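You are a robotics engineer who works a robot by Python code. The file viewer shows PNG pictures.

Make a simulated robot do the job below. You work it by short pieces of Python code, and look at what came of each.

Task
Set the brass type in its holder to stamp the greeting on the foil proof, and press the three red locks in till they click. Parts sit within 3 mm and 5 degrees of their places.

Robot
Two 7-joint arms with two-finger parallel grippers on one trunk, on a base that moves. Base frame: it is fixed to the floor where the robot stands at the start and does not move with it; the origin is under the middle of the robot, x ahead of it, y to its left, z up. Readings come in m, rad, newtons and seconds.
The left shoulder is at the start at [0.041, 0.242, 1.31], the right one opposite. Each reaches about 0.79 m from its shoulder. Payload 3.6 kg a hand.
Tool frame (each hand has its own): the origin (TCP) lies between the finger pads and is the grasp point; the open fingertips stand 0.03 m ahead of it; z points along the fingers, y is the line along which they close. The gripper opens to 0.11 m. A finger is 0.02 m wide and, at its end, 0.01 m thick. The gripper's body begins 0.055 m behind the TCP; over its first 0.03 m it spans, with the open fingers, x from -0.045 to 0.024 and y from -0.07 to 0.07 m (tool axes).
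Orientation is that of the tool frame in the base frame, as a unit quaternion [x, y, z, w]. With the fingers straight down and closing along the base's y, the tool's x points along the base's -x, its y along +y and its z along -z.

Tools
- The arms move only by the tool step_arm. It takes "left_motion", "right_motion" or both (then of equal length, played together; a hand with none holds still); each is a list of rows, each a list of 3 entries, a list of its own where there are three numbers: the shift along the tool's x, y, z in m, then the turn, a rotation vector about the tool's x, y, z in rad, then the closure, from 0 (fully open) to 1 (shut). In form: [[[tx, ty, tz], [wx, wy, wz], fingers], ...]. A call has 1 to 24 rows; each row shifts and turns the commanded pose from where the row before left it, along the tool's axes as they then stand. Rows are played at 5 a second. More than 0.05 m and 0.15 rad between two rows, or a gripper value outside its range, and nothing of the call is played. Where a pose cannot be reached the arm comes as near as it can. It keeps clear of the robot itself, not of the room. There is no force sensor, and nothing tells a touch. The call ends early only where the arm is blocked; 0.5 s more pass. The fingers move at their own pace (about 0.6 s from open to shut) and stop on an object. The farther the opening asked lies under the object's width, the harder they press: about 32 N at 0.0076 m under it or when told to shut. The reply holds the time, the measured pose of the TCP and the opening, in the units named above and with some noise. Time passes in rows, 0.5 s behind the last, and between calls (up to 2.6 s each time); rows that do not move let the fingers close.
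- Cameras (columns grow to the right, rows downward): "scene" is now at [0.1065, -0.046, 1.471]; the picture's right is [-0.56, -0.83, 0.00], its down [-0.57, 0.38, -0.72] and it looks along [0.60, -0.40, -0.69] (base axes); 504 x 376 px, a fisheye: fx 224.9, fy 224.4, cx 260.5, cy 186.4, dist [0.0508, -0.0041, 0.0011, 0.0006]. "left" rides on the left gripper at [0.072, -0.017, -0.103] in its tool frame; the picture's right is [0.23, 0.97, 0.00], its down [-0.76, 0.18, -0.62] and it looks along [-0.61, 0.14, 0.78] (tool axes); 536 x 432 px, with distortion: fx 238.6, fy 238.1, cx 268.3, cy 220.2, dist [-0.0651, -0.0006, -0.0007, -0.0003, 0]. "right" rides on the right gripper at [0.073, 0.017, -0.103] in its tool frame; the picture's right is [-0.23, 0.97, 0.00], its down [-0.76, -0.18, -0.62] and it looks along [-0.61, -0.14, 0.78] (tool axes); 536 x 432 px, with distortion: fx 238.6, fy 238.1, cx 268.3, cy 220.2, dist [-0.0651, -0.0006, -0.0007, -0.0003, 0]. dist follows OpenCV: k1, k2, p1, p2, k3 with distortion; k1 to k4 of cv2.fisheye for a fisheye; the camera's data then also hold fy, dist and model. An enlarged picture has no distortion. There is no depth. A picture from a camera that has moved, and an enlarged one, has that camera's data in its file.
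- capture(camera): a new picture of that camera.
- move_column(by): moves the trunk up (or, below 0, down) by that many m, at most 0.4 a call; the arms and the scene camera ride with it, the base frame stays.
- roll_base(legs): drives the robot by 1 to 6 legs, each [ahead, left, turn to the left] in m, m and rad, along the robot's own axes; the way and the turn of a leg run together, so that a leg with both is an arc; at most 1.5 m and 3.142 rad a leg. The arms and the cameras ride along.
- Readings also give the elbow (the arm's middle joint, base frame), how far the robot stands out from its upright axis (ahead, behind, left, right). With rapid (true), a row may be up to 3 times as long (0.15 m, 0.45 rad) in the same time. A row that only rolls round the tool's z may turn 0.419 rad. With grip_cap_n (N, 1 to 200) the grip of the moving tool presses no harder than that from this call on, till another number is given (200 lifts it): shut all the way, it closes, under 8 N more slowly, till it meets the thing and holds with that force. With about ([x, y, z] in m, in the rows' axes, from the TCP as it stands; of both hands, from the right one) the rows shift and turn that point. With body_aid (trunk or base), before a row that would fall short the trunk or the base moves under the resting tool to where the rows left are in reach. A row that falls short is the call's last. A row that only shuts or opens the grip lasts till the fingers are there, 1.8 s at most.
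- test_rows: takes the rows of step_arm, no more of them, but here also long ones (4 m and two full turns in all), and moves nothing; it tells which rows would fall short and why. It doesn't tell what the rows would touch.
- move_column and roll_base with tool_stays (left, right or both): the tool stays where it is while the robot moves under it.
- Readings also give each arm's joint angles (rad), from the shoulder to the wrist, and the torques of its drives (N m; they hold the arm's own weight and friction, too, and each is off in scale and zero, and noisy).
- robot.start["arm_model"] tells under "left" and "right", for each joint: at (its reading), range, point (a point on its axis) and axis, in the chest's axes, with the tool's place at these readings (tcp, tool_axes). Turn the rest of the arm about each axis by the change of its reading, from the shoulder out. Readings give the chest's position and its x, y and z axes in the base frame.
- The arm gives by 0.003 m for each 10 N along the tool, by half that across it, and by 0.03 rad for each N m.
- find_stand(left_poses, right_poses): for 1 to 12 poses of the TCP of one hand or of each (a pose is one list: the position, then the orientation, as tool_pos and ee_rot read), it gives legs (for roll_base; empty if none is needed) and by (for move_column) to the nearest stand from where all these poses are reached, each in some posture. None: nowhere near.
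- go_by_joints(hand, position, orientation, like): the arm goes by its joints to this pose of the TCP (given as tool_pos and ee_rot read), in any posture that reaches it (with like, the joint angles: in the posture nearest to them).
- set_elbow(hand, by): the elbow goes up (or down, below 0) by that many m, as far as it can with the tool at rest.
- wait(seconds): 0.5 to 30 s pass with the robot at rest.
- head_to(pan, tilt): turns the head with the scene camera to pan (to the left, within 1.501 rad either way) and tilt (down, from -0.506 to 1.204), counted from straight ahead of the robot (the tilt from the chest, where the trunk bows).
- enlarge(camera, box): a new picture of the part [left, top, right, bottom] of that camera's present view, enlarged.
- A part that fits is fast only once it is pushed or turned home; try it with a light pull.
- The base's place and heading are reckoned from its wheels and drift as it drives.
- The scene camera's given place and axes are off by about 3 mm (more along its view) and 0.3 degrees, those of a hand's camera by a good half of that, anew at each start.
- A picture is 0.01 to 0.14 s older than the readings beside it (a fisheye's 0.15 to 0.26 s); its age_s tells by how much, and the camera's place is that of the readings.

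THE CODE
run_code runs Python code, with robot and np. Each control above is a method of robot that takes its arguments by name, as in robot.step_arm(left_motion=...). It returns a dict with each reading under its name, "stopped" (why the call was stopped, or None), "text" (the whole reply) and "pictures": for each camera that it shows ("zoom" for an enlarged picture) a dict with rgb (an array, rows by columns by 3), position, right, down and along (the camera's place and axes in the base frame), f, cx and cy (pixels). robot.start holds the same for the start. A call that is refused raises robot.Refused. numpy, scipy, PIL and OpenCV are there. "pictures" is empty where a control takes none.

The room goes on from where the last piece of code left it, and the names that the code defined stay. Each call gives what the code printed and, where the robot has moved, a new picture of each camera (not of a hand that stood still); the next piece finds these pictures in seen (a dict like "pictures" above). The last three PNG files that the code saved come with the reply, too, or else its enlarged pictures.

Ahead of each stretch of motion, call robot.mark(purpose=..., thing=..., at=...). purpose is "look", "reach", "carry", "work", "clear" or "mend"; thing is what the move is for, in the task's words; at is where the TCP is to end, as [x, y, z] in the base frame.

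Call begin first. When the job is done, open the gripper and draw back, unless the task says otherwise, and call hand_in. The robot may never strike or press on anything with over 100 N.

Request:
begin()

```text
The code runs in /workdir/runs/start0.
clock: 0.0
left_tool_pos: [0.3489, -0.0174, 1.2309]
left_ee_rot: [0.0, 1.0, 0.0, 0.001]
left_grip_width: 0.11
left_joint angles: [2.149, 0.175, -1.747, 1.812, 2.555, -1.66, 2.047]
left_joint torques: [13.23, 2.26, 6.31, -3.01, 0.03, -0.08, -0.07]
left_elbow: [0.3136, 0.2682, 1.4586]
right_tool_pos: [0.2916, -0.3798, 1.3113]
right_ee_rot: [-0.002, 1.0, 0.001, 0.0]
right_grip_width: 0.11
right_joint angles: [0.311, 2.323, -0.014, 2.128, 2.861, -1.707, 0.911]
right_joint torques: [4.93, 8.65, 4.26, -4.7, -0.04, 0.04, -0.02]
right_elbow: [0.0152, -0.4702, 1.5235]
trunk travel left (down, up): [-0.424, 0.339]
robot x, y, heading: [-0.0014, -0.0018, -0.001]
stands out: [0.406, 0.27, 0.323, 0.547]
chest position: [0.0216, 0.0003, 1.3111]
chest axes: [[0.9982, 0.0, -0.0596], [0.0, 1.0, 0.0002], [0.0596, -0.0002, 0.9982]]
head pan, tilt: [-0.588, 0.763]
at 0 s; pictures: scene, right, left
```

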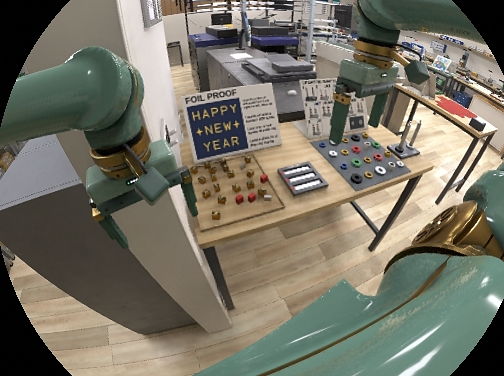

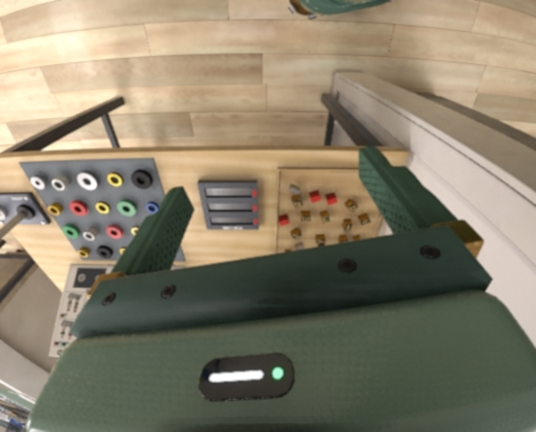

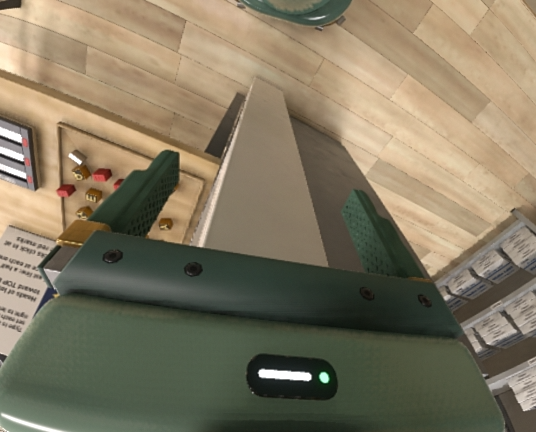

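```python
import json
print({k:(v if k!='pictures' else list(v)) for k,v in robot.start.items() if k!='text'})
from PIL import Image
def save(p,name): Image.fromarray(p['rgb']).save(name)
r=robot.enlarge(camera='scene',box=[180,80,290,170]); z1=r['pictures']['zoom']; save(z1,'a.png')
print({k:v for k,v in z1.items() if k!='rgb'}, z1['rgb'].shape)
r=robot.enlarge(camera='scene',box=[185,145,290,235]); z2=r['pictures']['zoom']; save(z2,'b.png')
r=robot.enlarge(camera='scene',box=[270,150,340,210]); z3=r['pictures']['zoom']; save(z3,'c.png')
```

```text
{'stopped': None, 'clock': 0.0, 'left_tool_pos': [0.3489, -0.0174, 1.2309], 'left_ee_rot': [0.0, 1.0, 0.0, 0.001], 'left_grip_width': 0.11, 'left_joint angles': [2.149, 0.175, -1.747, 1.812, 2.555, -1.66, 2.047], 'left_joint torques': [13.23, 2.26, 6.31, -3.01, 0.03, -0.08, -0.07], 'left_elbow': [0.3136, 0.2682, 1.4586], 'right_tool_pos': [0.2916, -0.3798, 1.3113], 'right_ee_rot': [-0.002, 1.0, 0.001, 0.0], 'right_grip_width': 0.11, 'right_joint angles': [0.311, 2.323, -0.014, 2.128, 2.861, -1.707, 0.911], 'right_joint torques': [4.93, 8.65, 4.26, -4.7, -0.04, 0.04, -0.02], 'right_elbow': [0.0152, -0.4702, 1.5235], 'trunk travel left (down, up)': [-0.424, 0.339], 'robot x, y, heading': [-0.0014, -0.0018, -0.001], 'stands out': [0.406, 0.27, 0.323, 0.547], 'chest position': [0.0216, 0.0003, 1.3111], 'chest axes': [[0.9982, 0.0, -0.0596], [0.0, 1.0, 0.0002], [0.0596, -0.0002, 0.9982]], 'head pan, tilt': [-0.588, 0.763], 'pictures': ['scene', 'right', 'left'], 'arm_model': {'left': {'at': [2.1492, 0.17366, -1.74777, 1.81183, 2.55586, -1.66068, 2.04797], 'range': [[-1.15192, 2.96706], [-0.40143, 2.56563], [-2.56563, 2.56563], [0.03491, 2.51327], [-2.86234, 2.86234], [-2.86234, 2.86234], [-3.00197, 3.00197]], 'point': [[0.0195,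 0.1739, 0.0002], [0.0195, 0.2419, 0.0002], [0.0967, 0.2581, 0.0506], [0.2838, 0.2676, 0.1667], [0.312, 0.1752, 0.1649], [0.3188, -0.0173, 0.1294], [0.3221, -0.0173, 0.0745]], 'axis': [[0.0, -1.0, 0.0002], [-0.5469, 0.0002, 0.8372], [-0.8246, -0.1729, -0.5387], [0.513, 0.1732, -0.8408], [-0.0349, 0.9828, 0.1811], [-0.7982, 0.397, 0.4531], [-0.06, 0.0, 0.9982]], 'slides': [False, False, False, False, False, False, False], 'tcp': [0.3302, -0.0173, -0.0603], 'tool_axes': [[-0.9982, -0.0008, -0.06], [-0.0008, 1.0, -0.0001], [0.06, 0.0, -0.9982]]}, 'right': {'at': [0.30997, 2.32251, -0.01326, 2.12773, 2.8599, -1.70746, 0.91071], 'range': [[-1.15192, 2.96706], [-0.40143, 2.56563], [-2.56563, 2.56563], [0.03491, 2.51327], [-2.86234, 2.86234], [-2.86234, 2.86234], [-3.00197, 3.00197]], 'point': [[0.0195, -0.1735, 0.0003], [0.0195, -0.2415, 0.0003], [0.0, -0.3098, 0.0612], [-0.0177, -0.4696, 0.2118], [0.0768, -0.453, 0.224], [0.2571, -0.3789, 0.2059], [0.2605, -0.3789, 0.151]], 'axis': [[0.0, -1.0, 0.0002], [-0.9522, 0.0, -0.3054], [-0.2086, -0.7304, 0.6504], [-0.2104, 0.683, 0.6995], [0.921, 0.3784, -0.0924], [0.7146, -0.5292, -0.4575], [0.0607, -0.0002, -0.9982]], 'slides': [False, False, False, False, False, False, False], 'tcp': [0.2687, -0.3789, 0.0162], 'tool_axes': [[-0.9982, -0.0027, -0.0607], [-0.0026, 1.0, -0.0004], [0.0607, -0.0002, -0.9982]]}}}
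{'position': array([ 0.1065, -0.046 ,  1.471 ]), 'right': array([-0.5554, -0.8316,  0.    ]), 'down': array([-0.5745,  0.3836, -0.723 ]), 'along': array([ 0.6013, -0.4016, -0.6908]), 'f': 934.3, 'cx': 372.0, 'cy': 532.7, 'age_s': 0.166} (504, 504, 3)
at 0 s; pictures: a.png, b.png, c.png
```

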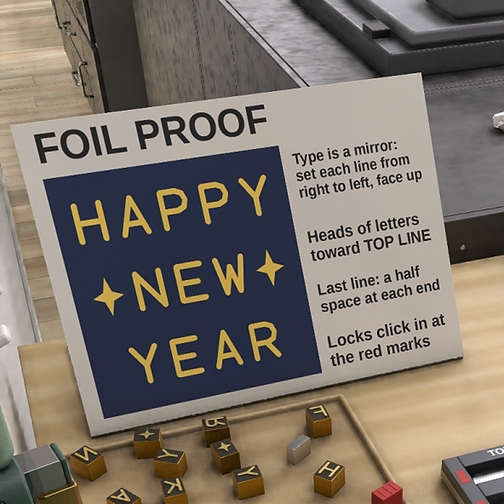

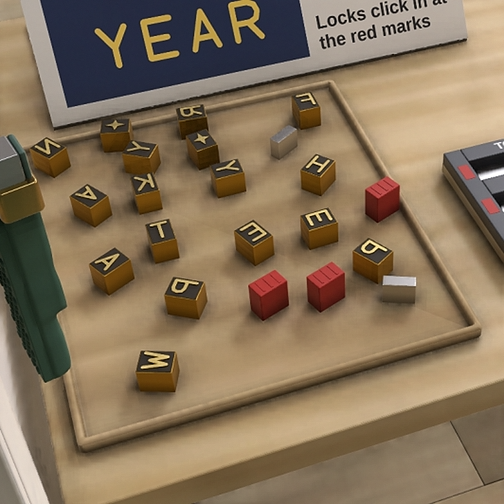

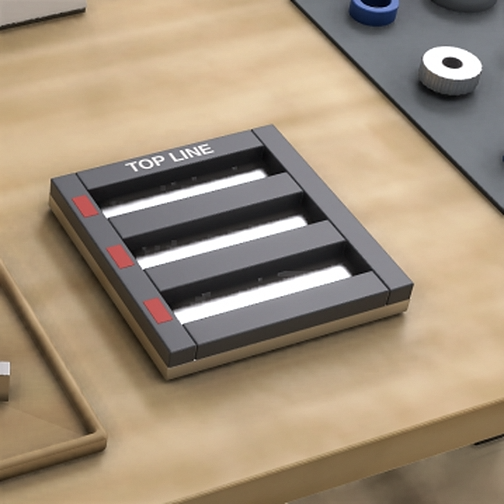

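```python
import cv2
def info(p): return {k:v for k,v in p.items() if k!='rgb'}
for c in ['scene','left','right']: print(c,info(robot.start['pictures'][c]))
r=robot.enlarge(camera='right',box=[270,160,400,260]); z4=r['pictures']['zoom']; save(z4,'a.png');print(info(z4),z4['rgb'].shape)
r=robot.enlarge(camera='right',box=[185,165,275,245]); z5=r['pictures']['zoom']; save(z5,'b.png');print(info(z5))
r=robot.enlarge(camera='left',box=[0,100,200,270]); z6=r['pictures']['zoom']; save(z6,'c.png');print(info(z6))
```

```text
scene {'position': array([ 0.1065, -0.046 ,  1.471 ]), 'right': array([-0.5554, -0.8316,  0.    ]), 'down': array([-0.5745,  0.3836, -0.723 ]), 'along': array([ 0.6013, -0.4016, -0.6908]), 'f': 224.9, 'cx': 260.5, 'cy': 186.4, 'fy': 224.4, 'dist': array([ 0.0508, -0.0041,  0.0011,  0.0006]), 'model': 'fisheye', 'age_s': 0.166}
left {'position': array([ 0.2763, -0.0352,  1.3339]), 'right': array([-2.278e-01,  9.737e-01,  6.000e-04]), 'down': array([0.761 , 0.1776, 0.624 ]), 'along': array([ 0.6074,  0.1427, -0.7815]), 'f': 238.6, 'cx': 268.3, 'cy': 220.2, 'fy': 238.1, 'dist': array([-0.0651, -0.0006, -0.0007, -0.0003,  0.    ]), 'model': 'radial', 'age_s': 0.105}
right {'position': array([ 0.2184, -0.3628,  1.4134]), 'right': array([ 2.254e-01,  9.742e-01, -5.000e-04]), 'down': array([ 0.7607, -0.1756,  0.6249]), 'along': array([ 0.6087, -0.1413, -0.7807]), 'f': 238.6, 'cx': 268.3, 'cy': 220.2, 'fy': 238.1, 'dist': array([-0.0651, -0.0006, -0.0007, -0.0003,  0.    ]), 'model': 'radial', 'age_s': 0.09}
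{'position': array([ 0.2184, -0.3628,  1.4134]), 'right': array([ 2.254e-01,  9.742e-01, -5.000e-04]), 'down': array([ 0.7607, -0.1756,  0.6249]), 'along': array([ 0.6087, -0.1413, -0.7807]), 'f': 957.5, 'cx': -6.7, 'cy': 258.9, 'age_s': 0.09} (434, 536, 3)
{'position': array([ 0.2184, -0.3628,  1.4134]), 'right': array([ 2.254e-01,  9.742e-01, -5.000e-04]), 'down': array([ 0.7607, -0.1756,  0.6249]), 'along': array([ 0.6087, -0.1413, -0.7807]), 'f': 1277.7, 'cx': 475.4, 'cy': 299.5, 'age_s': 0.09}
{'position': array([ 0.2763, -0.0352,  1.3339]), 'right': array([-2.278e-01,  9.737e-01,  6.000e-04]), 'down': array([0.761 , 0.1776, 0.624 ]), 'along': array([ 0.6074,  0.1427, -0.7815]), 'f': 531.8, 'cx': 688.8, 'cy': 308.3, 'age_s': 0.105}
at 0 s; pictures: a.png, b.png, c.png
```

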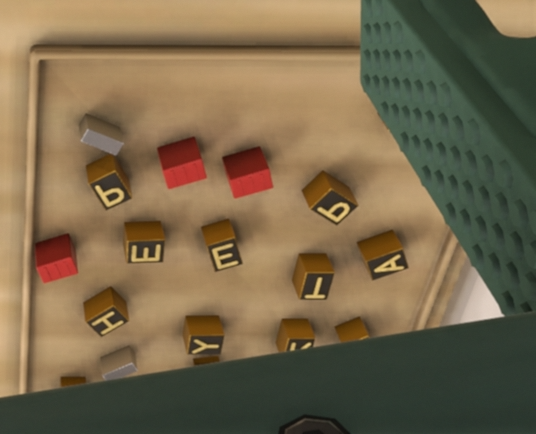

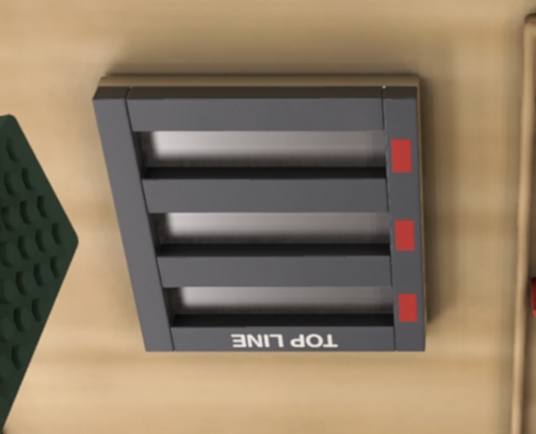

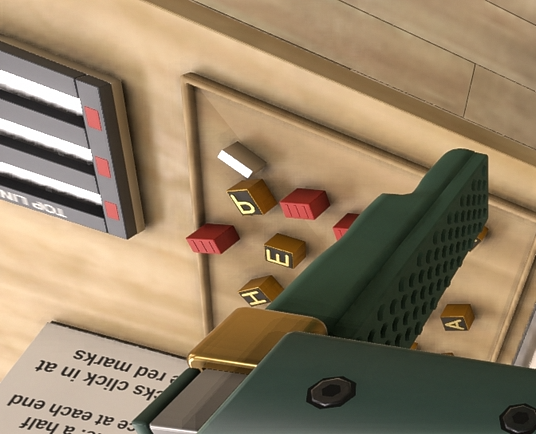

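```python
def ray(p,u,v):
    if 'dist' in p:
        K=np.array([[p['f'],0,p['cx']],[0,p.get('fy',p['f']),p['cy']],[0,0,1]])
        pt=np.array([[[u,v]]],float)
        if p.get('model')=='fisheye': x,y=cv2.fisheye.undistortPoints(pt,K,np.array(p['dist'],float))[0,0]
        else: x,y=cv2.undistortPoints(pt,K,np.array(p['dist'],float))[0,0]
    else:
        x=(u-p['cx'])/p['f']; y=(v-p['cy'])/p['f']
    d=np.array(p['along'])+x*np.array(p['right'])+y*np.array(p['down'])
    return np.array(p['position'],float), d/np.linalg.norm(d)
def proj(p,X):
    X=np.atleast_2d(np.array(X,float))-p['position']
    R=np.array([p['right'],p['down'],p['along']],float)
    C=X@np.linalg.inv(R)
    if 'dist' in p:
        K=np.array([[p['f'],0,p['cx']],[0,p.get('fy',p['f']),p['cy']],[0,0,1]])
        if p.get('model')=='fisheye': return cv2.fisheye.projectPoints(C[None],np.zeros(3),np.zeros(3),K,np.array(p['dist'],float))[0].reshape(-1,2)
        return cv2.projectPoints(C,np.zeros(3),np.zeros(3),K,np.array(p['dist'],float))[0].reshape(-1,2)
    return np.c_[C[:,0]/C[:,2]*p['f']+p['cx'],C[:,1]/C[:,2]*p['f']+p['cy']]
def tri(obs):
    A=np.zeros((3,3));b=np.zeros(3);rs=[]
    for p,u,v in obs:
        o,d=ray(p,u,v);M=np.eye(3)-np.outer(d,d);A+=M;b+=M@o;rs.append((o,d))
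    X=np.linalg.solve(A,b)
    return X,[round(float(np.linalg.norm(np.cross(X-o,d)))*1000,1) for o,d in rs]
def onz(p,u,v,z):
    o,d=ray(p,u,v); return o+d*(z-o[2])/d[2]
np.set_printoptions(precision=4,suppress=True,linewidth=150)
for nm,o in dict(farleft=[(z3,51,179),(z5,425,351)],farright=[(z3,272,124),(z5,146,351)],nearleft=[(z3,169,353),(z5,416,86),(z6,108,80)],nearright=[(z3,413,283),(z5,94,98)],
  red1=[(z3,86,206),(z5,408,307),(z6,111,210)],red2=[(z3,119,256),(z5,405,236),(z6,102,167)],red3=[(z3,158,310),(z5,401,156),(z6,93,118)]).items():
    print(nm,*tri(o))
print('H',*tri([(z2,319,166),(z4,108,322),(z6,257,294)]))
print('E',*tri([(z2,318,218),(z4,146,251),(z6,280,258)]))
print('P',*tri([(z2,373,251),(z4,111,194),(z6,243,203)]))
print('traycorner',*tri([(z2,478,329),(z4,35,50),(z6,187,77)]))
```

```text
farleft [ 0.6479 -0.4896  0.9003] [1.1, 1.1]
farright [ 0.6174 -0.6358  0.8974] [1.6, 1.6]
nearleft [ 0.4984 -0.4547  0.8959] [5.6, 4.1, 2.6]
nearright [ 0.4655 -0.5975  0.9026] [2.1, 2.1]
red1 [ 0.6176 -0.4908  0.9015] [0.2, 2.4, 2.3]
red2 [ 0.5735 -0.4804  0.9014] [0.5, 2.3, 1.9]
red3 [ 0.5286 -0.4705  0.9008] [0.7, 2.4, 1.7]
H [ 0.6919 -0.3882  0.9033] [1.5, 0.5, 1.2]
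E [ 0.6356 -0.3529  0.9045] [1.1, 3.0, 2.8]
P [ 0.5798 -0.3689  0.9064] [0.8, 1.0, 1.8]
traycorner [ 0.4825 -0.3978  0.8862] [1.3, 3.5, 2.5]
at 0 s; pictures: none, as the robot has not moved
```

```python
Z={}
def zoom(cam,box,name=None):
    r=robot.enlarge(camera=cam,box=[int(b) for b in box]); p=r['pictures']['zoom']
    if name: save(p,name)
    return p
def up(p,name,s=2):
    im=Image.fromarray(p['rgb']); im.resize((im.width*s,im.height*s),Image.LANCZOS).save(name)
Z['t1']=zoom('scene',[185,155,245,215]); up(Z['t1'],'a.png')
Z['t2']=zoom('scene',[222,153,282,213]); up(Z['t2'],'b.png')
Z['t3']=zoom('scene',[195,175,255,235]); up(Z['t3'],'c.png')
for k in Z: print(k,info(Z[k]),Z[k]['rgb'].shape)
```

```text
t1 {'position': array([ 0.1065, -0.046 ,  1.471 ]), 'right': array([-0.5554, -0.8316,  0.    ]), 'down': array([-0.5745,  0.3836, -0.723 ]), 'along': array([ 0.6013, -0.4016, -0.6908]), 'f': 1799.4, 'cx': 627.8, 'cy': 263.6, 'age_s': 0.166} (504, 504, 3)
t2 {'position': array([ 0.1065, -0.046 ,  1.471 ]), 'right': array([-0.5554, -0.8316,  0.    ]), 'down': array([-0.5745,  0.3836, -0.723 ]), 'along': array([ 0.6013, -0.4016, -0.6908]), 'f': 1861.1, 'cx': 324.1, 'cy': 280.8, 'age_s': 0.166} (504, 504, 3)
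t3 {'position': array([ 0.1065, -0.046 ,  1.471 ]), 'right': array([-0.5554, -0.8316,  0.    ]), 'down': array([-0.5745,  0.3836, -0.723 ]), 'along': array([ 0.6013, -0.4016, -0.6908]), 'f': 1813.6, 'cx': 548.4, 'cy': 95.1, 'age_s': 0.166} (504, 504, 3)
at 0 s; pictures: a.png, b.png, c.png
```

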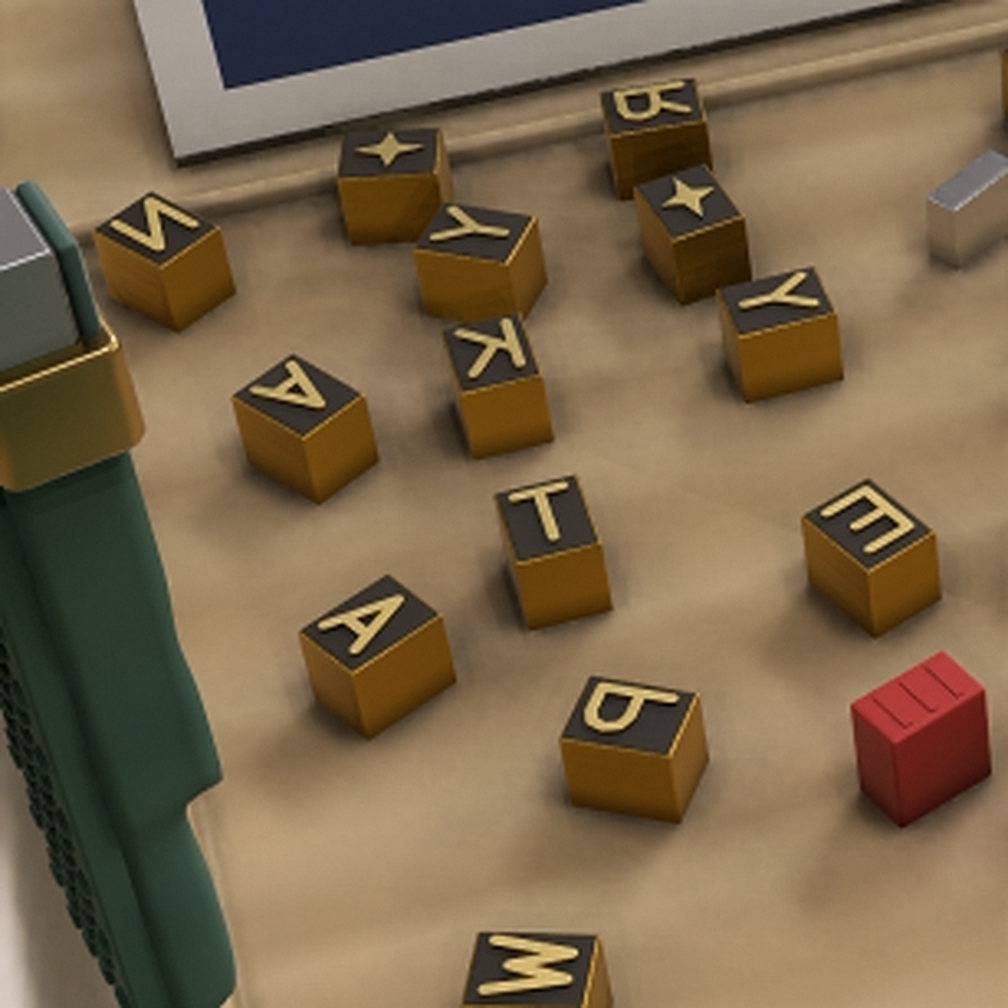

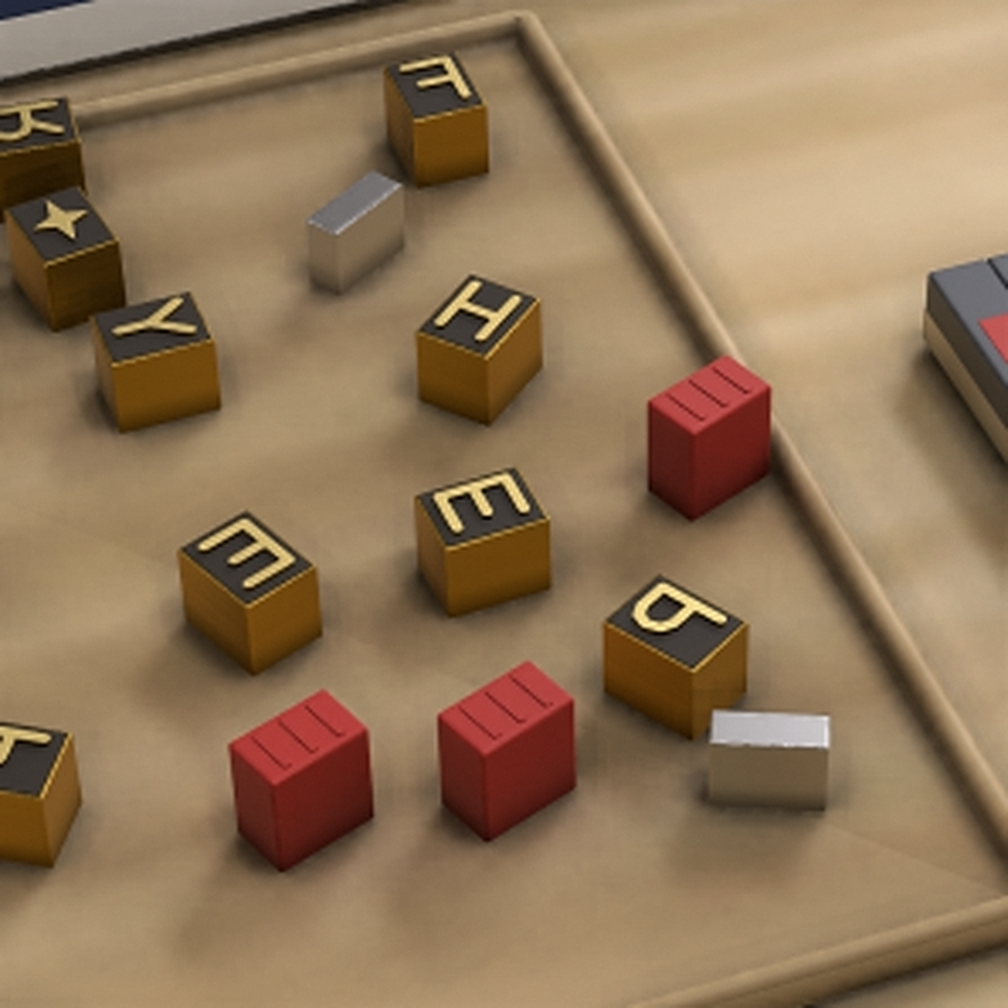

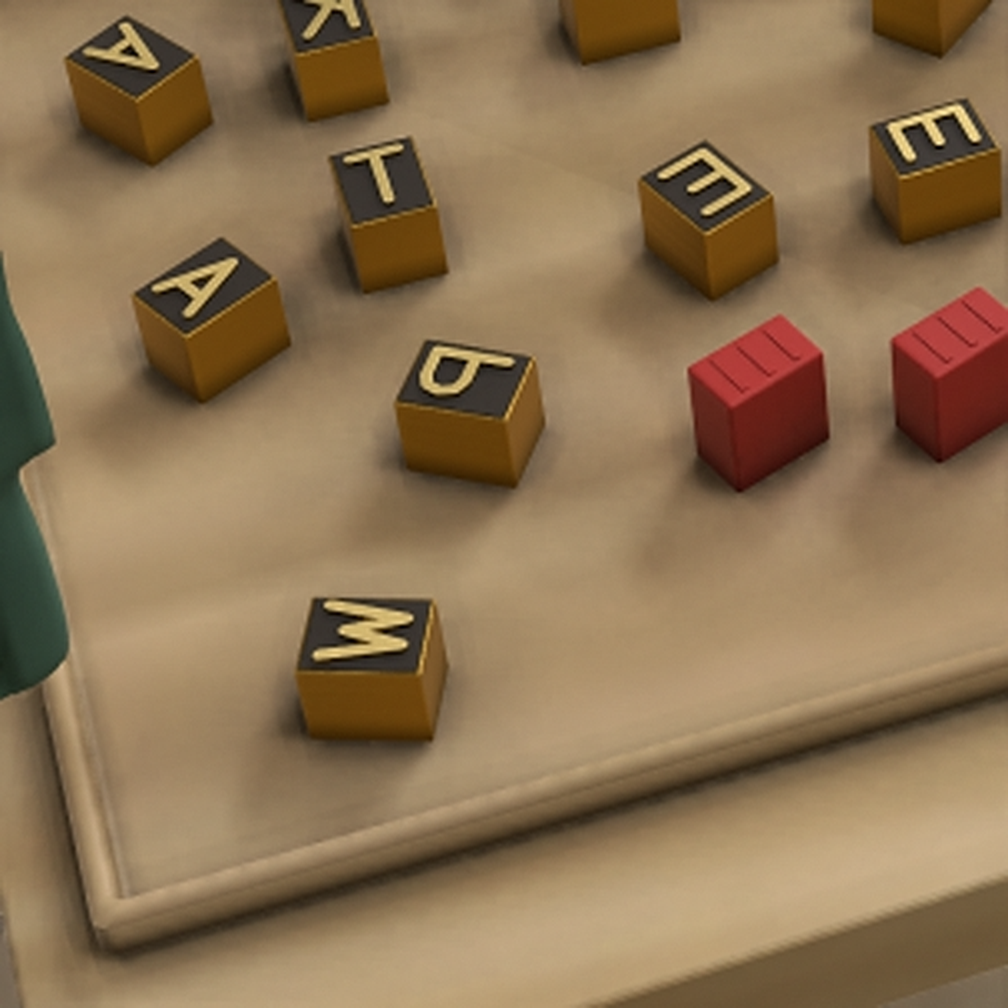

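```python
S0=robot.start['pictures']
def ortho(p,z,x0,x1,y0,y1,res=0.0005):
    # picture: up = +x, right = -y
    xs=np.arange(x1,x0,-res); ys=np.arange(y1,y0,-res)
    X,Y=np.meshgrid(xs,ys,indexing='ij')
    P=np.c_[X.ravel(),Y.ravel(),np.full(X.size,z)]
    uv=proj(p,P).reshape(X.shape+(2,)).astype(np.float32)
    return cv2.remap(p['rgb'],uv[...,0],uv[...,1],cv2.INTER_CUBIC,borderValue=0), (uv[...,0]>1)&(uv[...,1]>1)&(uv[...,0]<p['rgb'].shape[1]-2)&(uv[...,1]<p['rgb'].shape[0]-2)
out=None
for p in [z2,z3,Z['t1'],Z['t2'],Z['t3']]:
    im,m=ortho(p,0.904,0.44,0.90,-0.66,-0.10,0.0005)
    if out is None: out=im
    else: out[m]=im[m]
Image.fromarray(out).save('a.png')
print('pillar foot L',onz(S0['left'],255,77,0),onz(S0['left'],283,92,0),onz(S0['left'],292,116,0),onz(S0['left'],345,146,0))
print('pillar foot R',onz(S0['right'],335,71,0),onz(S0['right'],372,72,0))
print('pillar foot S',onz(S0['scene'],231,328,0),onz(S0['scene'],208,333,0),onz(S0['scene'],195,323,0),onz(S0['scene'],145,335,0))
print('table edge',[onz(S0['scene'],u,v,0.88) for u,v in [(197,241),(300,213),(434,166)]])
print('legs',[onz(S0['scene'],u,v,0.0) for u,v in [(230,308),(372,250)]])
print('card',[onz(z1,u,v,0.88) for u,v in [(93,437),(463,359)]])
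Z['w']=zoom('scene',[60,0,300,376],'b.png')
```

```text
pillar foot L [ 0.4497 -0.0606  0.    ] [0.4846 0.0912 0.    ] [ 0.5879  0.1691 -0.    ] [0.6758 0.5155 0.    ]
pillar foot R [ 0.435  -0.0601  0.    ] [0.478  0.1305 0.    ]
pillar foot S [ 0.4377 -0.0492  0.    ] [0.4814 0.0906 0.    ] [0.5792 0.1336 0.    ] [0.6542 0.4721 0.    ]
table edge [array([ 0.5251, -0.0865,  0.88  ]), array([ 0.436 , -0.4287,  0.88  ]), array([ 0.2467, -1.228 ,  0.88  ])]
legs [array([ 0.5554, -0.1108,  0.    ]), array([ 0.2955, -1.2277,  0.    ])]
card [array([ 0.898 , -0.2305,  0.88  ]), array([ 0.8012, -0.6344,  0.88  ])]
at 0 s; pictures: a.png, b.png
```

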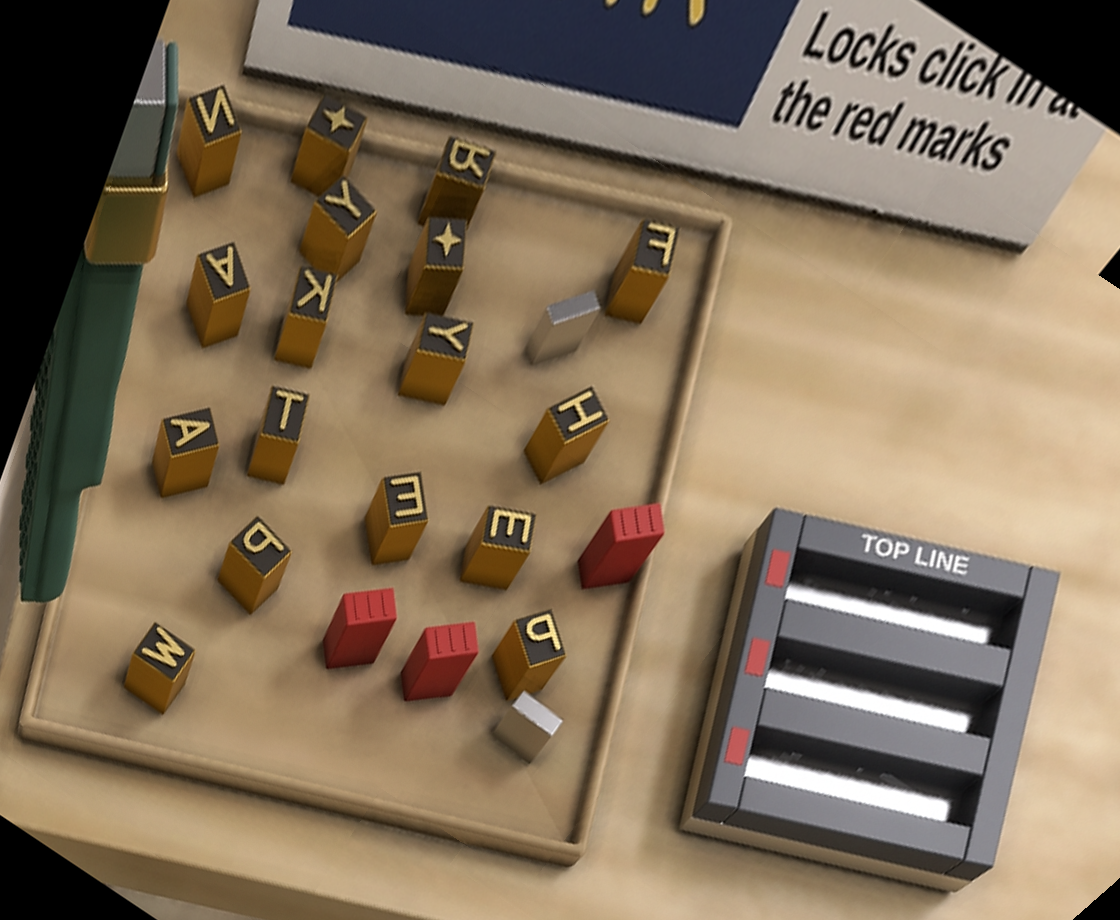

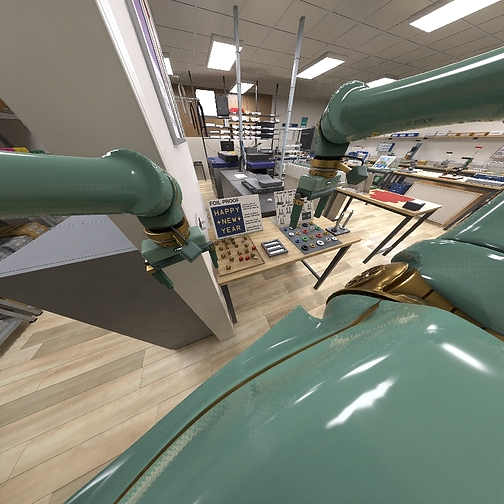

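```python
Z['w1']=zoom('scene',[110,0,240,170]); up(Z['w1'],'a.png')
Z['w2']=zoom('left',[140,60,360,280]); up(Z['w2'],'b.png')
Z['w3']=zoom('right',[310,50,536,300]); up(Z['w3'],'c.png')
for k in ['w1','w2','w3']: print(k,info(Z[k]),Z[k]['rgb'].shape)
```

```text
w1 {'position': array([ 0.1065, -0.046 ,  1.471 ]), 'right': array([-0.5554, -0.8316,  0.    ]), 'down': array([-0.5745,  0.3836, -0.723 ]), 'along': array([ 0.6013, -0.4016, -0.6908]), 'f': 425.9, 'cx': 486.8, 'cy': 535.1, 'age_s': 0.166} (504, 504, 3)
w2 {'position': array([ 0.2763, -0.0352,  1.3339]), 'right': array([-0.2278,  0.9737,  0.0006]), 'down': array([0.761 , 0.1776, 0.624 ]), 'along': array([ 0.6074,  0.1427, -0.7815]), 'f': 448.5, 'cx': 305.2, 'cy': 318.2, 'age_s': 0.105} (434, 536, 3)
w3 {'position': array([ 0.2184, -0.3628,  1.4134]), 'right': array([ 0.2254,  0.9742, -0.0005]), 'down': array([ 0.7607, -0.1756,  0.6249]), 'along': array([ 0.6087, -0.1413, -0.7807]), 'f': 349.4, 'cx': 0.5, 'cy': 300.5, 'age_s': 0.09} (434, 536, 3)
at 0 s; pictures: a.png, b.png, c.png
```

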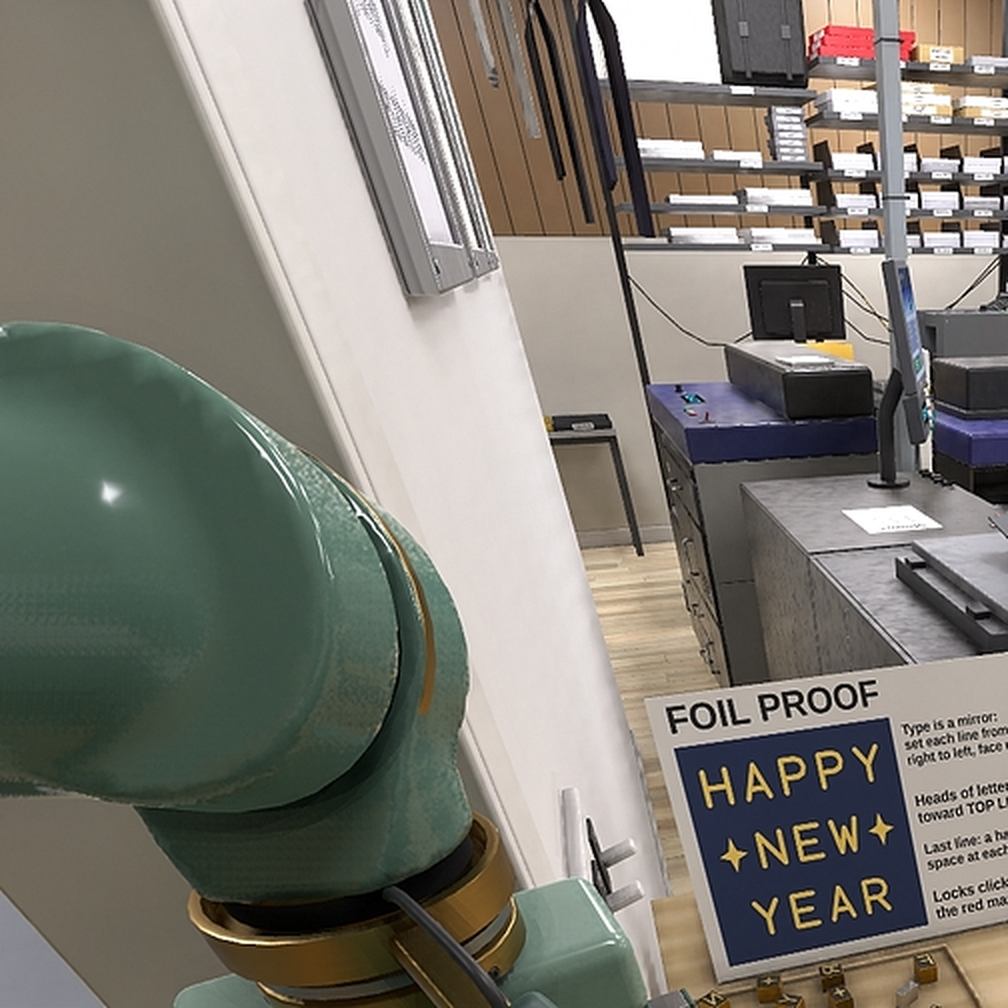

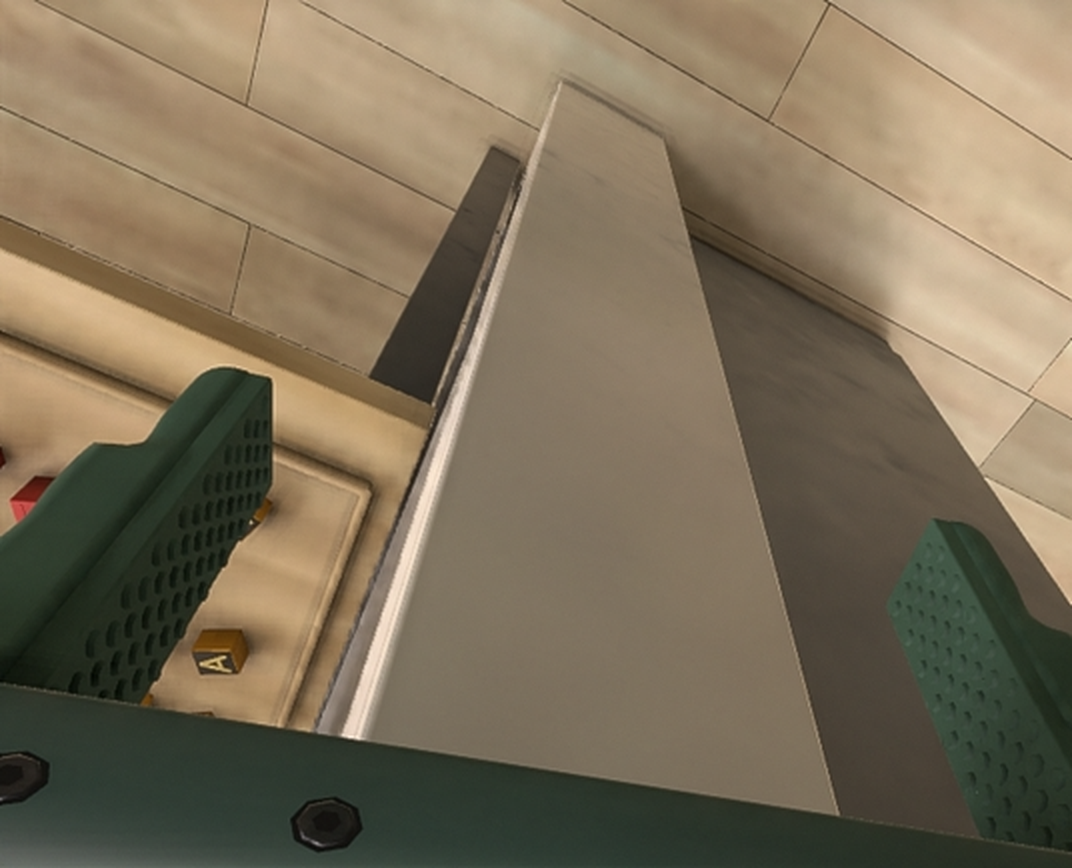

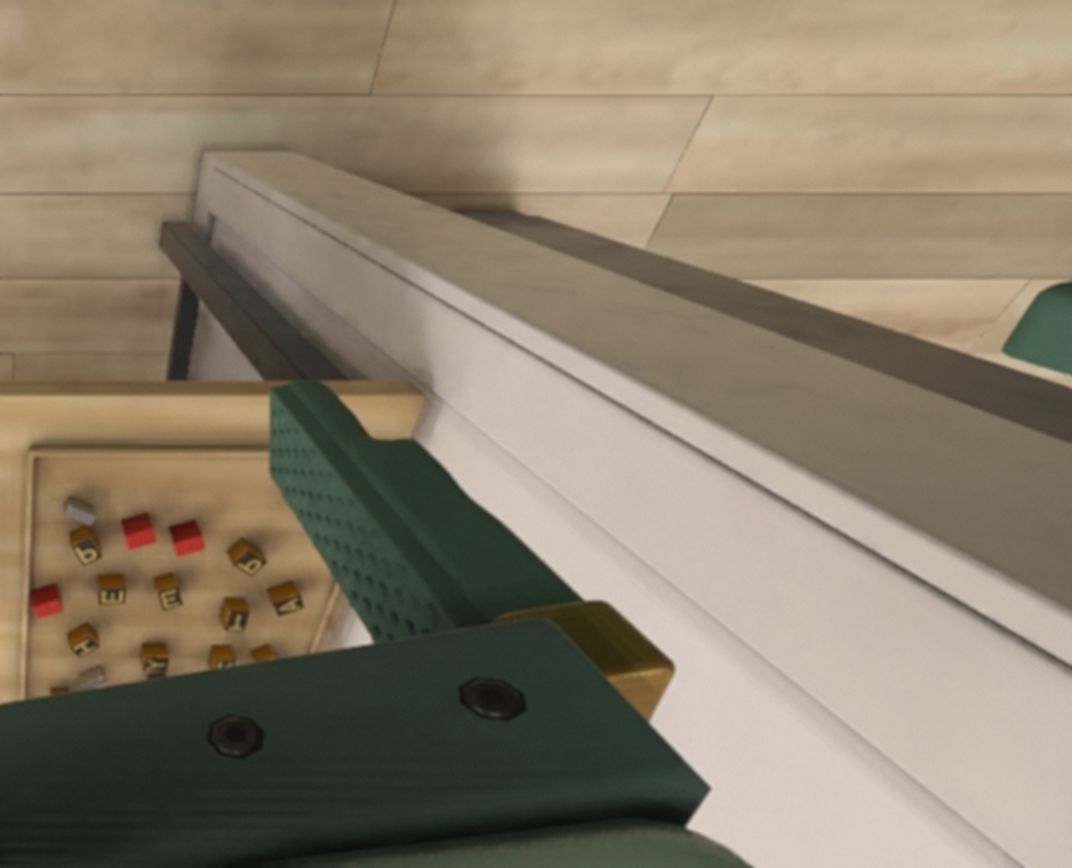

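```python
def h(p,u,v): return (p,(u+0.5)/2-0.5,(v+0.5)/2-0.5)   # coordinates read in the doubled pictures
e1=onz(*h(Z['w3'],0,394),0.88); e2=onz(*h(Z['w3'],420,393),0.88)
d=(e2-e1); d/=np.linalg.norm(d); print('edge dir',d,np.degrees(np.arctan2(d[1],d[0]))-90)
TH=np.arctan2(d[1],d[0])-np.pi/2
U=np.array([np.cos(TH),np.sin(TH),0]);V=np.array([-np.sin(TH),np.cos(TH),0])
uv=lambda X: np.array([X@U,X@V,X[2]])
print('table corner',uv(e2),uv(onz(*h(Z['w2'],430,428),0.88)),uv(onz(*h(Z['w2'],315,730),0.88)),'far',uv(onz(*h(Z['w1'],652,900),0.88)))
print('wall end foot',uv(onz(*h(Z['w2'],560,80),0)),uv(onz(*h(Z['w2'],665,138),0)),uv(onz(*h(Z['w3'],205,153),0)),uv(onz(*h(Z['w3'],215,168),0)))
print('leg foot',uv(onz(*h(Z['w2'],492,148),0)),uv(onz(*h(Z['w3'],163,224),0)))
print('wall at table',uv(onz(*h(Z['w3'],440,398),0.88)),uv(onz(*h(Z['w3'],416,440),0.88)))
print('wall far foot',uv(onz(*h(Z['w1'],665,890),0.)),uv(onz(*h(Z['w1'],633,735),0.)))
# top corners (doubled-picture coordinates)
tops={
'N':('t1',[(93,237),(154,192),(220,225),(161,269)],(180,332),3),
'S1':('t1',[(341,132),(441,128),(436,172),(337,177)],(351,244),3),
'R':('t1',[(601,93),(695,78),(706,122),(610,139)],(620,197),3),
'Y1':('t1',[(445,204),(538,215),(507,261),(415,249)],(516,322),2),
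'S2':('t1',[(634,184),(705,165),(743,215),(671,236)],(683,302),3),
'Y2':('t1',[(716,287),(814,267),(834,313),(735,336)],(748,402),3),
'K':('t1',[(442,326),(520,314),(540,374),(460,389)],(474,459),3),
'A1':('t1',[(233,398),(294,353),(364,394),(302,437)],(319,503),3),
'T':('t1',[(494,487),(577,475),(598,546),(514,560)],(530,629),3),
'A2':('t1',[(300,632),(388,574),(443,613),(355,673)],(370,739),3),
'P1':('t1',[(591,676),(700,688),(669,754),(560,738)],(680,822),2),
'E1':('t1',[(802,516),(869,478),(936,531),(868,571)],(876,637),3),
'W':('t3',[(313,597),(434,599),(419,672),(296,671)],(433,740),2),
'F':('t2',[(384,66),(454,53),(486,104),(414,118)],(420,186),3),
'H':('t2',[(417,337),(471,274),(542,294),(487,360)],(488,424),3),
'E2':('t2',[(415,495),(515,467),(549,516),(447,546)],(451,615),3),
'P2':('t2',[(603,622),(661,575),(748,622),(692,671)],(694,740),3),
'L1':('t2',[(230,745),(326,690),(369,727),(273,783)],(282,870),3),
'L2':('t2',[(437,714),(529,660),(575,696),(483,751)],(487,840),3),
'L3':('t2',[(648,402),(726,354),(771,384),(692,432)],(692,520),3),
'G1':('t2',[(308,219),(374,172),(403,182),(335,232)],(338,293),3),
'G2':('t2',[(712,711),(830,714),(830,748),(710,744)],(708,804),3)}
ZT=0.882
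def vheight(p,top,bot,zb):
    B=onz(*h(p,*bot),zb); o,d=ray(*h(p,*top)); t=((B-o)[:2]@d[:2])/(d[:2]@d[:2]); return (o+t*d)[2]-zb
for k,(pk,c,b,i) in tops.items():
    p=Z[pk]; H=vheight(p,c[i],b,ZT)
    P=np.array([onz(*h(p,*q),ZT+H) for q in c]); ctr=P.mean(0)
    a=(P[1]-P[0]+P[2]-P[3])/2; bb=(P[3]-P[0]+P[2]-P[1])/2
    print(k,'h %.1f'%(H*1000),'ctr',ctr,'uv',uv(ctr)[:2],'sides %.1f %.1f'%(np.linalg.norm(a)*1e3,np.linalg.norm(bb)*1e3),'ang %.1f %.1f'%(np.degrees(np.arctan2(a[1],a[0])),np.degrees(np.arctan2(bb[1],bb[0]))))
```

```text
edge dir [0.2228 0.9749 0.    ] -12.874413886301028
table corner [0.5107 0.0243 0.88  ] [0.5148 0.0338 0.88  ] [0.7698 0.0359 0.88  ] far [1.1314 0.0293 0.88  ]
wall end foot [0.4475 0.0395 0.    ] [0.4465 0.1904 0.    ] [0.4427 0.042  0.    ] [0.4648 0.0632 0.    ]
leg foot [ 0.5575 -0.0101  0.    ] [ 0.5512 -0.0145  0.    ]
wall at table [0.5149 0.0416 0.88  ] [0.5508 0.0359 0.88  ]
wall far foot [2.692  0.0593 0.    ] [4.0019 0.0504 0.    ]
N h 20.6 ctr [ 0.8435 -0.2075  0.9026] uv [ 0.8686 -0.0143] sides 20.9 23.5 ang -65.9 -157.1
S1 h 21.8 ctr [ 0.8394 -0.2683  0.9038] uv [ 0.8781 -0.0746] sides 25.2 18.6 ang -119.5 152.7
R h 19.1 ctr [ 0.822  -0.3345  0.9011] uv [ 0.8759 -0.1429] sides 24.9 20.0 ang -107.7 160.6
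Y1 h 19.7 ctr [ 0.7997 -0.274   0.9017] uv [ 0.8406 -0.089 ] sides 24.3 18.7 ang -134.5 131.3
S2 h 21.6 ctr [ 0.7796 -0.3232  0.9036] uv [ 0.832  -0.1414] sides 18.9 23.7 ang -98.5 176.1
Y2 h 21.5 ctr [ 0.7326 -0.3227  0.9035] uv [ 0.7861 -0.1514] sides 24.7 19.1 ang -104.5 166.2
K h 22.6 ctr [ 0.753  -0.2566  0.9046] uv [ 0.7912 -0.0824] sides 18.9 23.9 ang -108.6 165.9
A1 h 21.3 ctr [ 0.7649 -0.2121  0.9033] uv [ 0.7929 -0.0364] sides 19.5 24.0 ang -70.1 -160.3
T h 22.3 ctr [ 0.6931 -0.2424  0.9043] uv [ 0.7297 -0.0819] sides 19.0 25.2 ang -110.6 165.0
A2 h 21.1 ctr [ 0.6846 -0.1957  0.9031] uv [ 0.711  -0.0382] sides 24.6 19.1 ang -75.1 -164.6
P1 h 21.8 ctr [ 0.627  -0.2307  0.9038] uv [ 0.6626 -0.0852] sides 24.5 19.5 ang -133.5 133.5
E1 h 21.2 ctr [ 0.651  -0.3031  0.9032] uv [ 0.7022 -0.1505] sides 19.4 24.4 ang -81.9 -170.9
W h 21.9 ctr [ 0.5745 -0.182   0.9039] uv [ 0.6006 -0.0494] sides 24.5 18.9 ang -124.6 144.9
F h 21.7 ctr [ 0.777  -0.4282  0.9037] uv [ 0.8529 -0.2443] sides 18.8 23.6 ang -105.9 168.2
H h 20.0 ctr [ 0.6946 -0.3904  0.902 ] uv [ 0.7641 -0.2258] sides 26.8 18.8 ang -60.8 -148.7
E2 h 21.5 ctr [ 0.6365 -0.3549  0.9035] uv [ 0.6996 -0.2042] sides 24.3 18.3 ang -100.6 172.0
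P2 h 21.4 ctr [ 0.5816 -0.3704  0.9034] uv [ 0.6495 -0.2315] sides 19.4 24.1 ang -73.8 -161.7
L1 h 26.9 ctr [ 0.5926 -0.2832  0.9089] uv [ 0.6408 -0.144 ] sides 24.8 14.5 ang -83.6 -171.8
L2 h 27.5 ctr [ 0.5758 -0.3235  0.9095] uv [ 0.6334 -0.187 ] sides 24.7 14.6 ang -83.6 -170.7
L3 h 27.3 ctr [ 0.6345 -0.4154  0.9093] uv [ 0.711  -0.2636] sides 24.7 14.5 ang -81.1 -169.8
G1 h 19.2 ctr [ 0.7498 -0.3886  0.9012] uv [ 0.8176 -0.2118] sides 24.7 8.5 ang -72.4 -156.2
G2 h 18.7 ctr [ 0.546  -0.3706  0.9007] uv [ 0.6148 -0.2396] sides 25.2 9.8 ang -126.1 143.7
at 0 s; pictures: none, as the robot has not moved
```

```python
Z['g1']=zoom('scene',[320,25,440,150]); up(Z['g1'],'a.png')
Z['g2']=zoom('scene',[70,130,210,260]); up(Z['g2'],'b.png')
Z['h1']=zoom('scene',[275,152,332,205]); up(Z['h1'],'c.png')
for k in ['g1','g2','h1']: print(k,info(Z[k]),Z[k]['rgb'].shape)
```

```text
g1 {'position': array([ 0.1065, -0.046 ,  1.471 ]), 'right': array([-0.5554, -0.8316,  0.    ]), 'down': array([-0.5745,  0.3836, -0.723 ]), 'along': array([ 0.6013, -0.4016, -0.6908]), 'f': 533.4, 'cx': -145.2, 'cy': 588.7, 'age_s': 0.166} (504, 504, 3)
g2 {'position': array([ 0.1065, -0.046 ,  1.471 ]), 'right': array([-0.5554, -0.8316,  0.    ]), 'down': array([-0.5745,  0.3836, -0.723 ]), 'along': array([ 0.6013, -0.4016, -0.6908]), 'f': 566.2, 'cx': 633.0, 'cy': 221.5, 'age_s': 0.166} (504, 504, 3)
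h1 {'position': array([ 0.1065, -0.046 ,  1.471 ]), 'right': array([-0.5554, -0.8316,  0.    ]), 'down': array([-0.5745,  0.3836, -0.723 ]), 'along': array([ 0.6013, -0.4016, -0.6908]), 'f': 1880.2, 'cx': -118.5, 'cy': 321.2, 'age_s': 0.166} (504, 504, 3)
at 0 s; pictures: a.png, b.png, c.png
```

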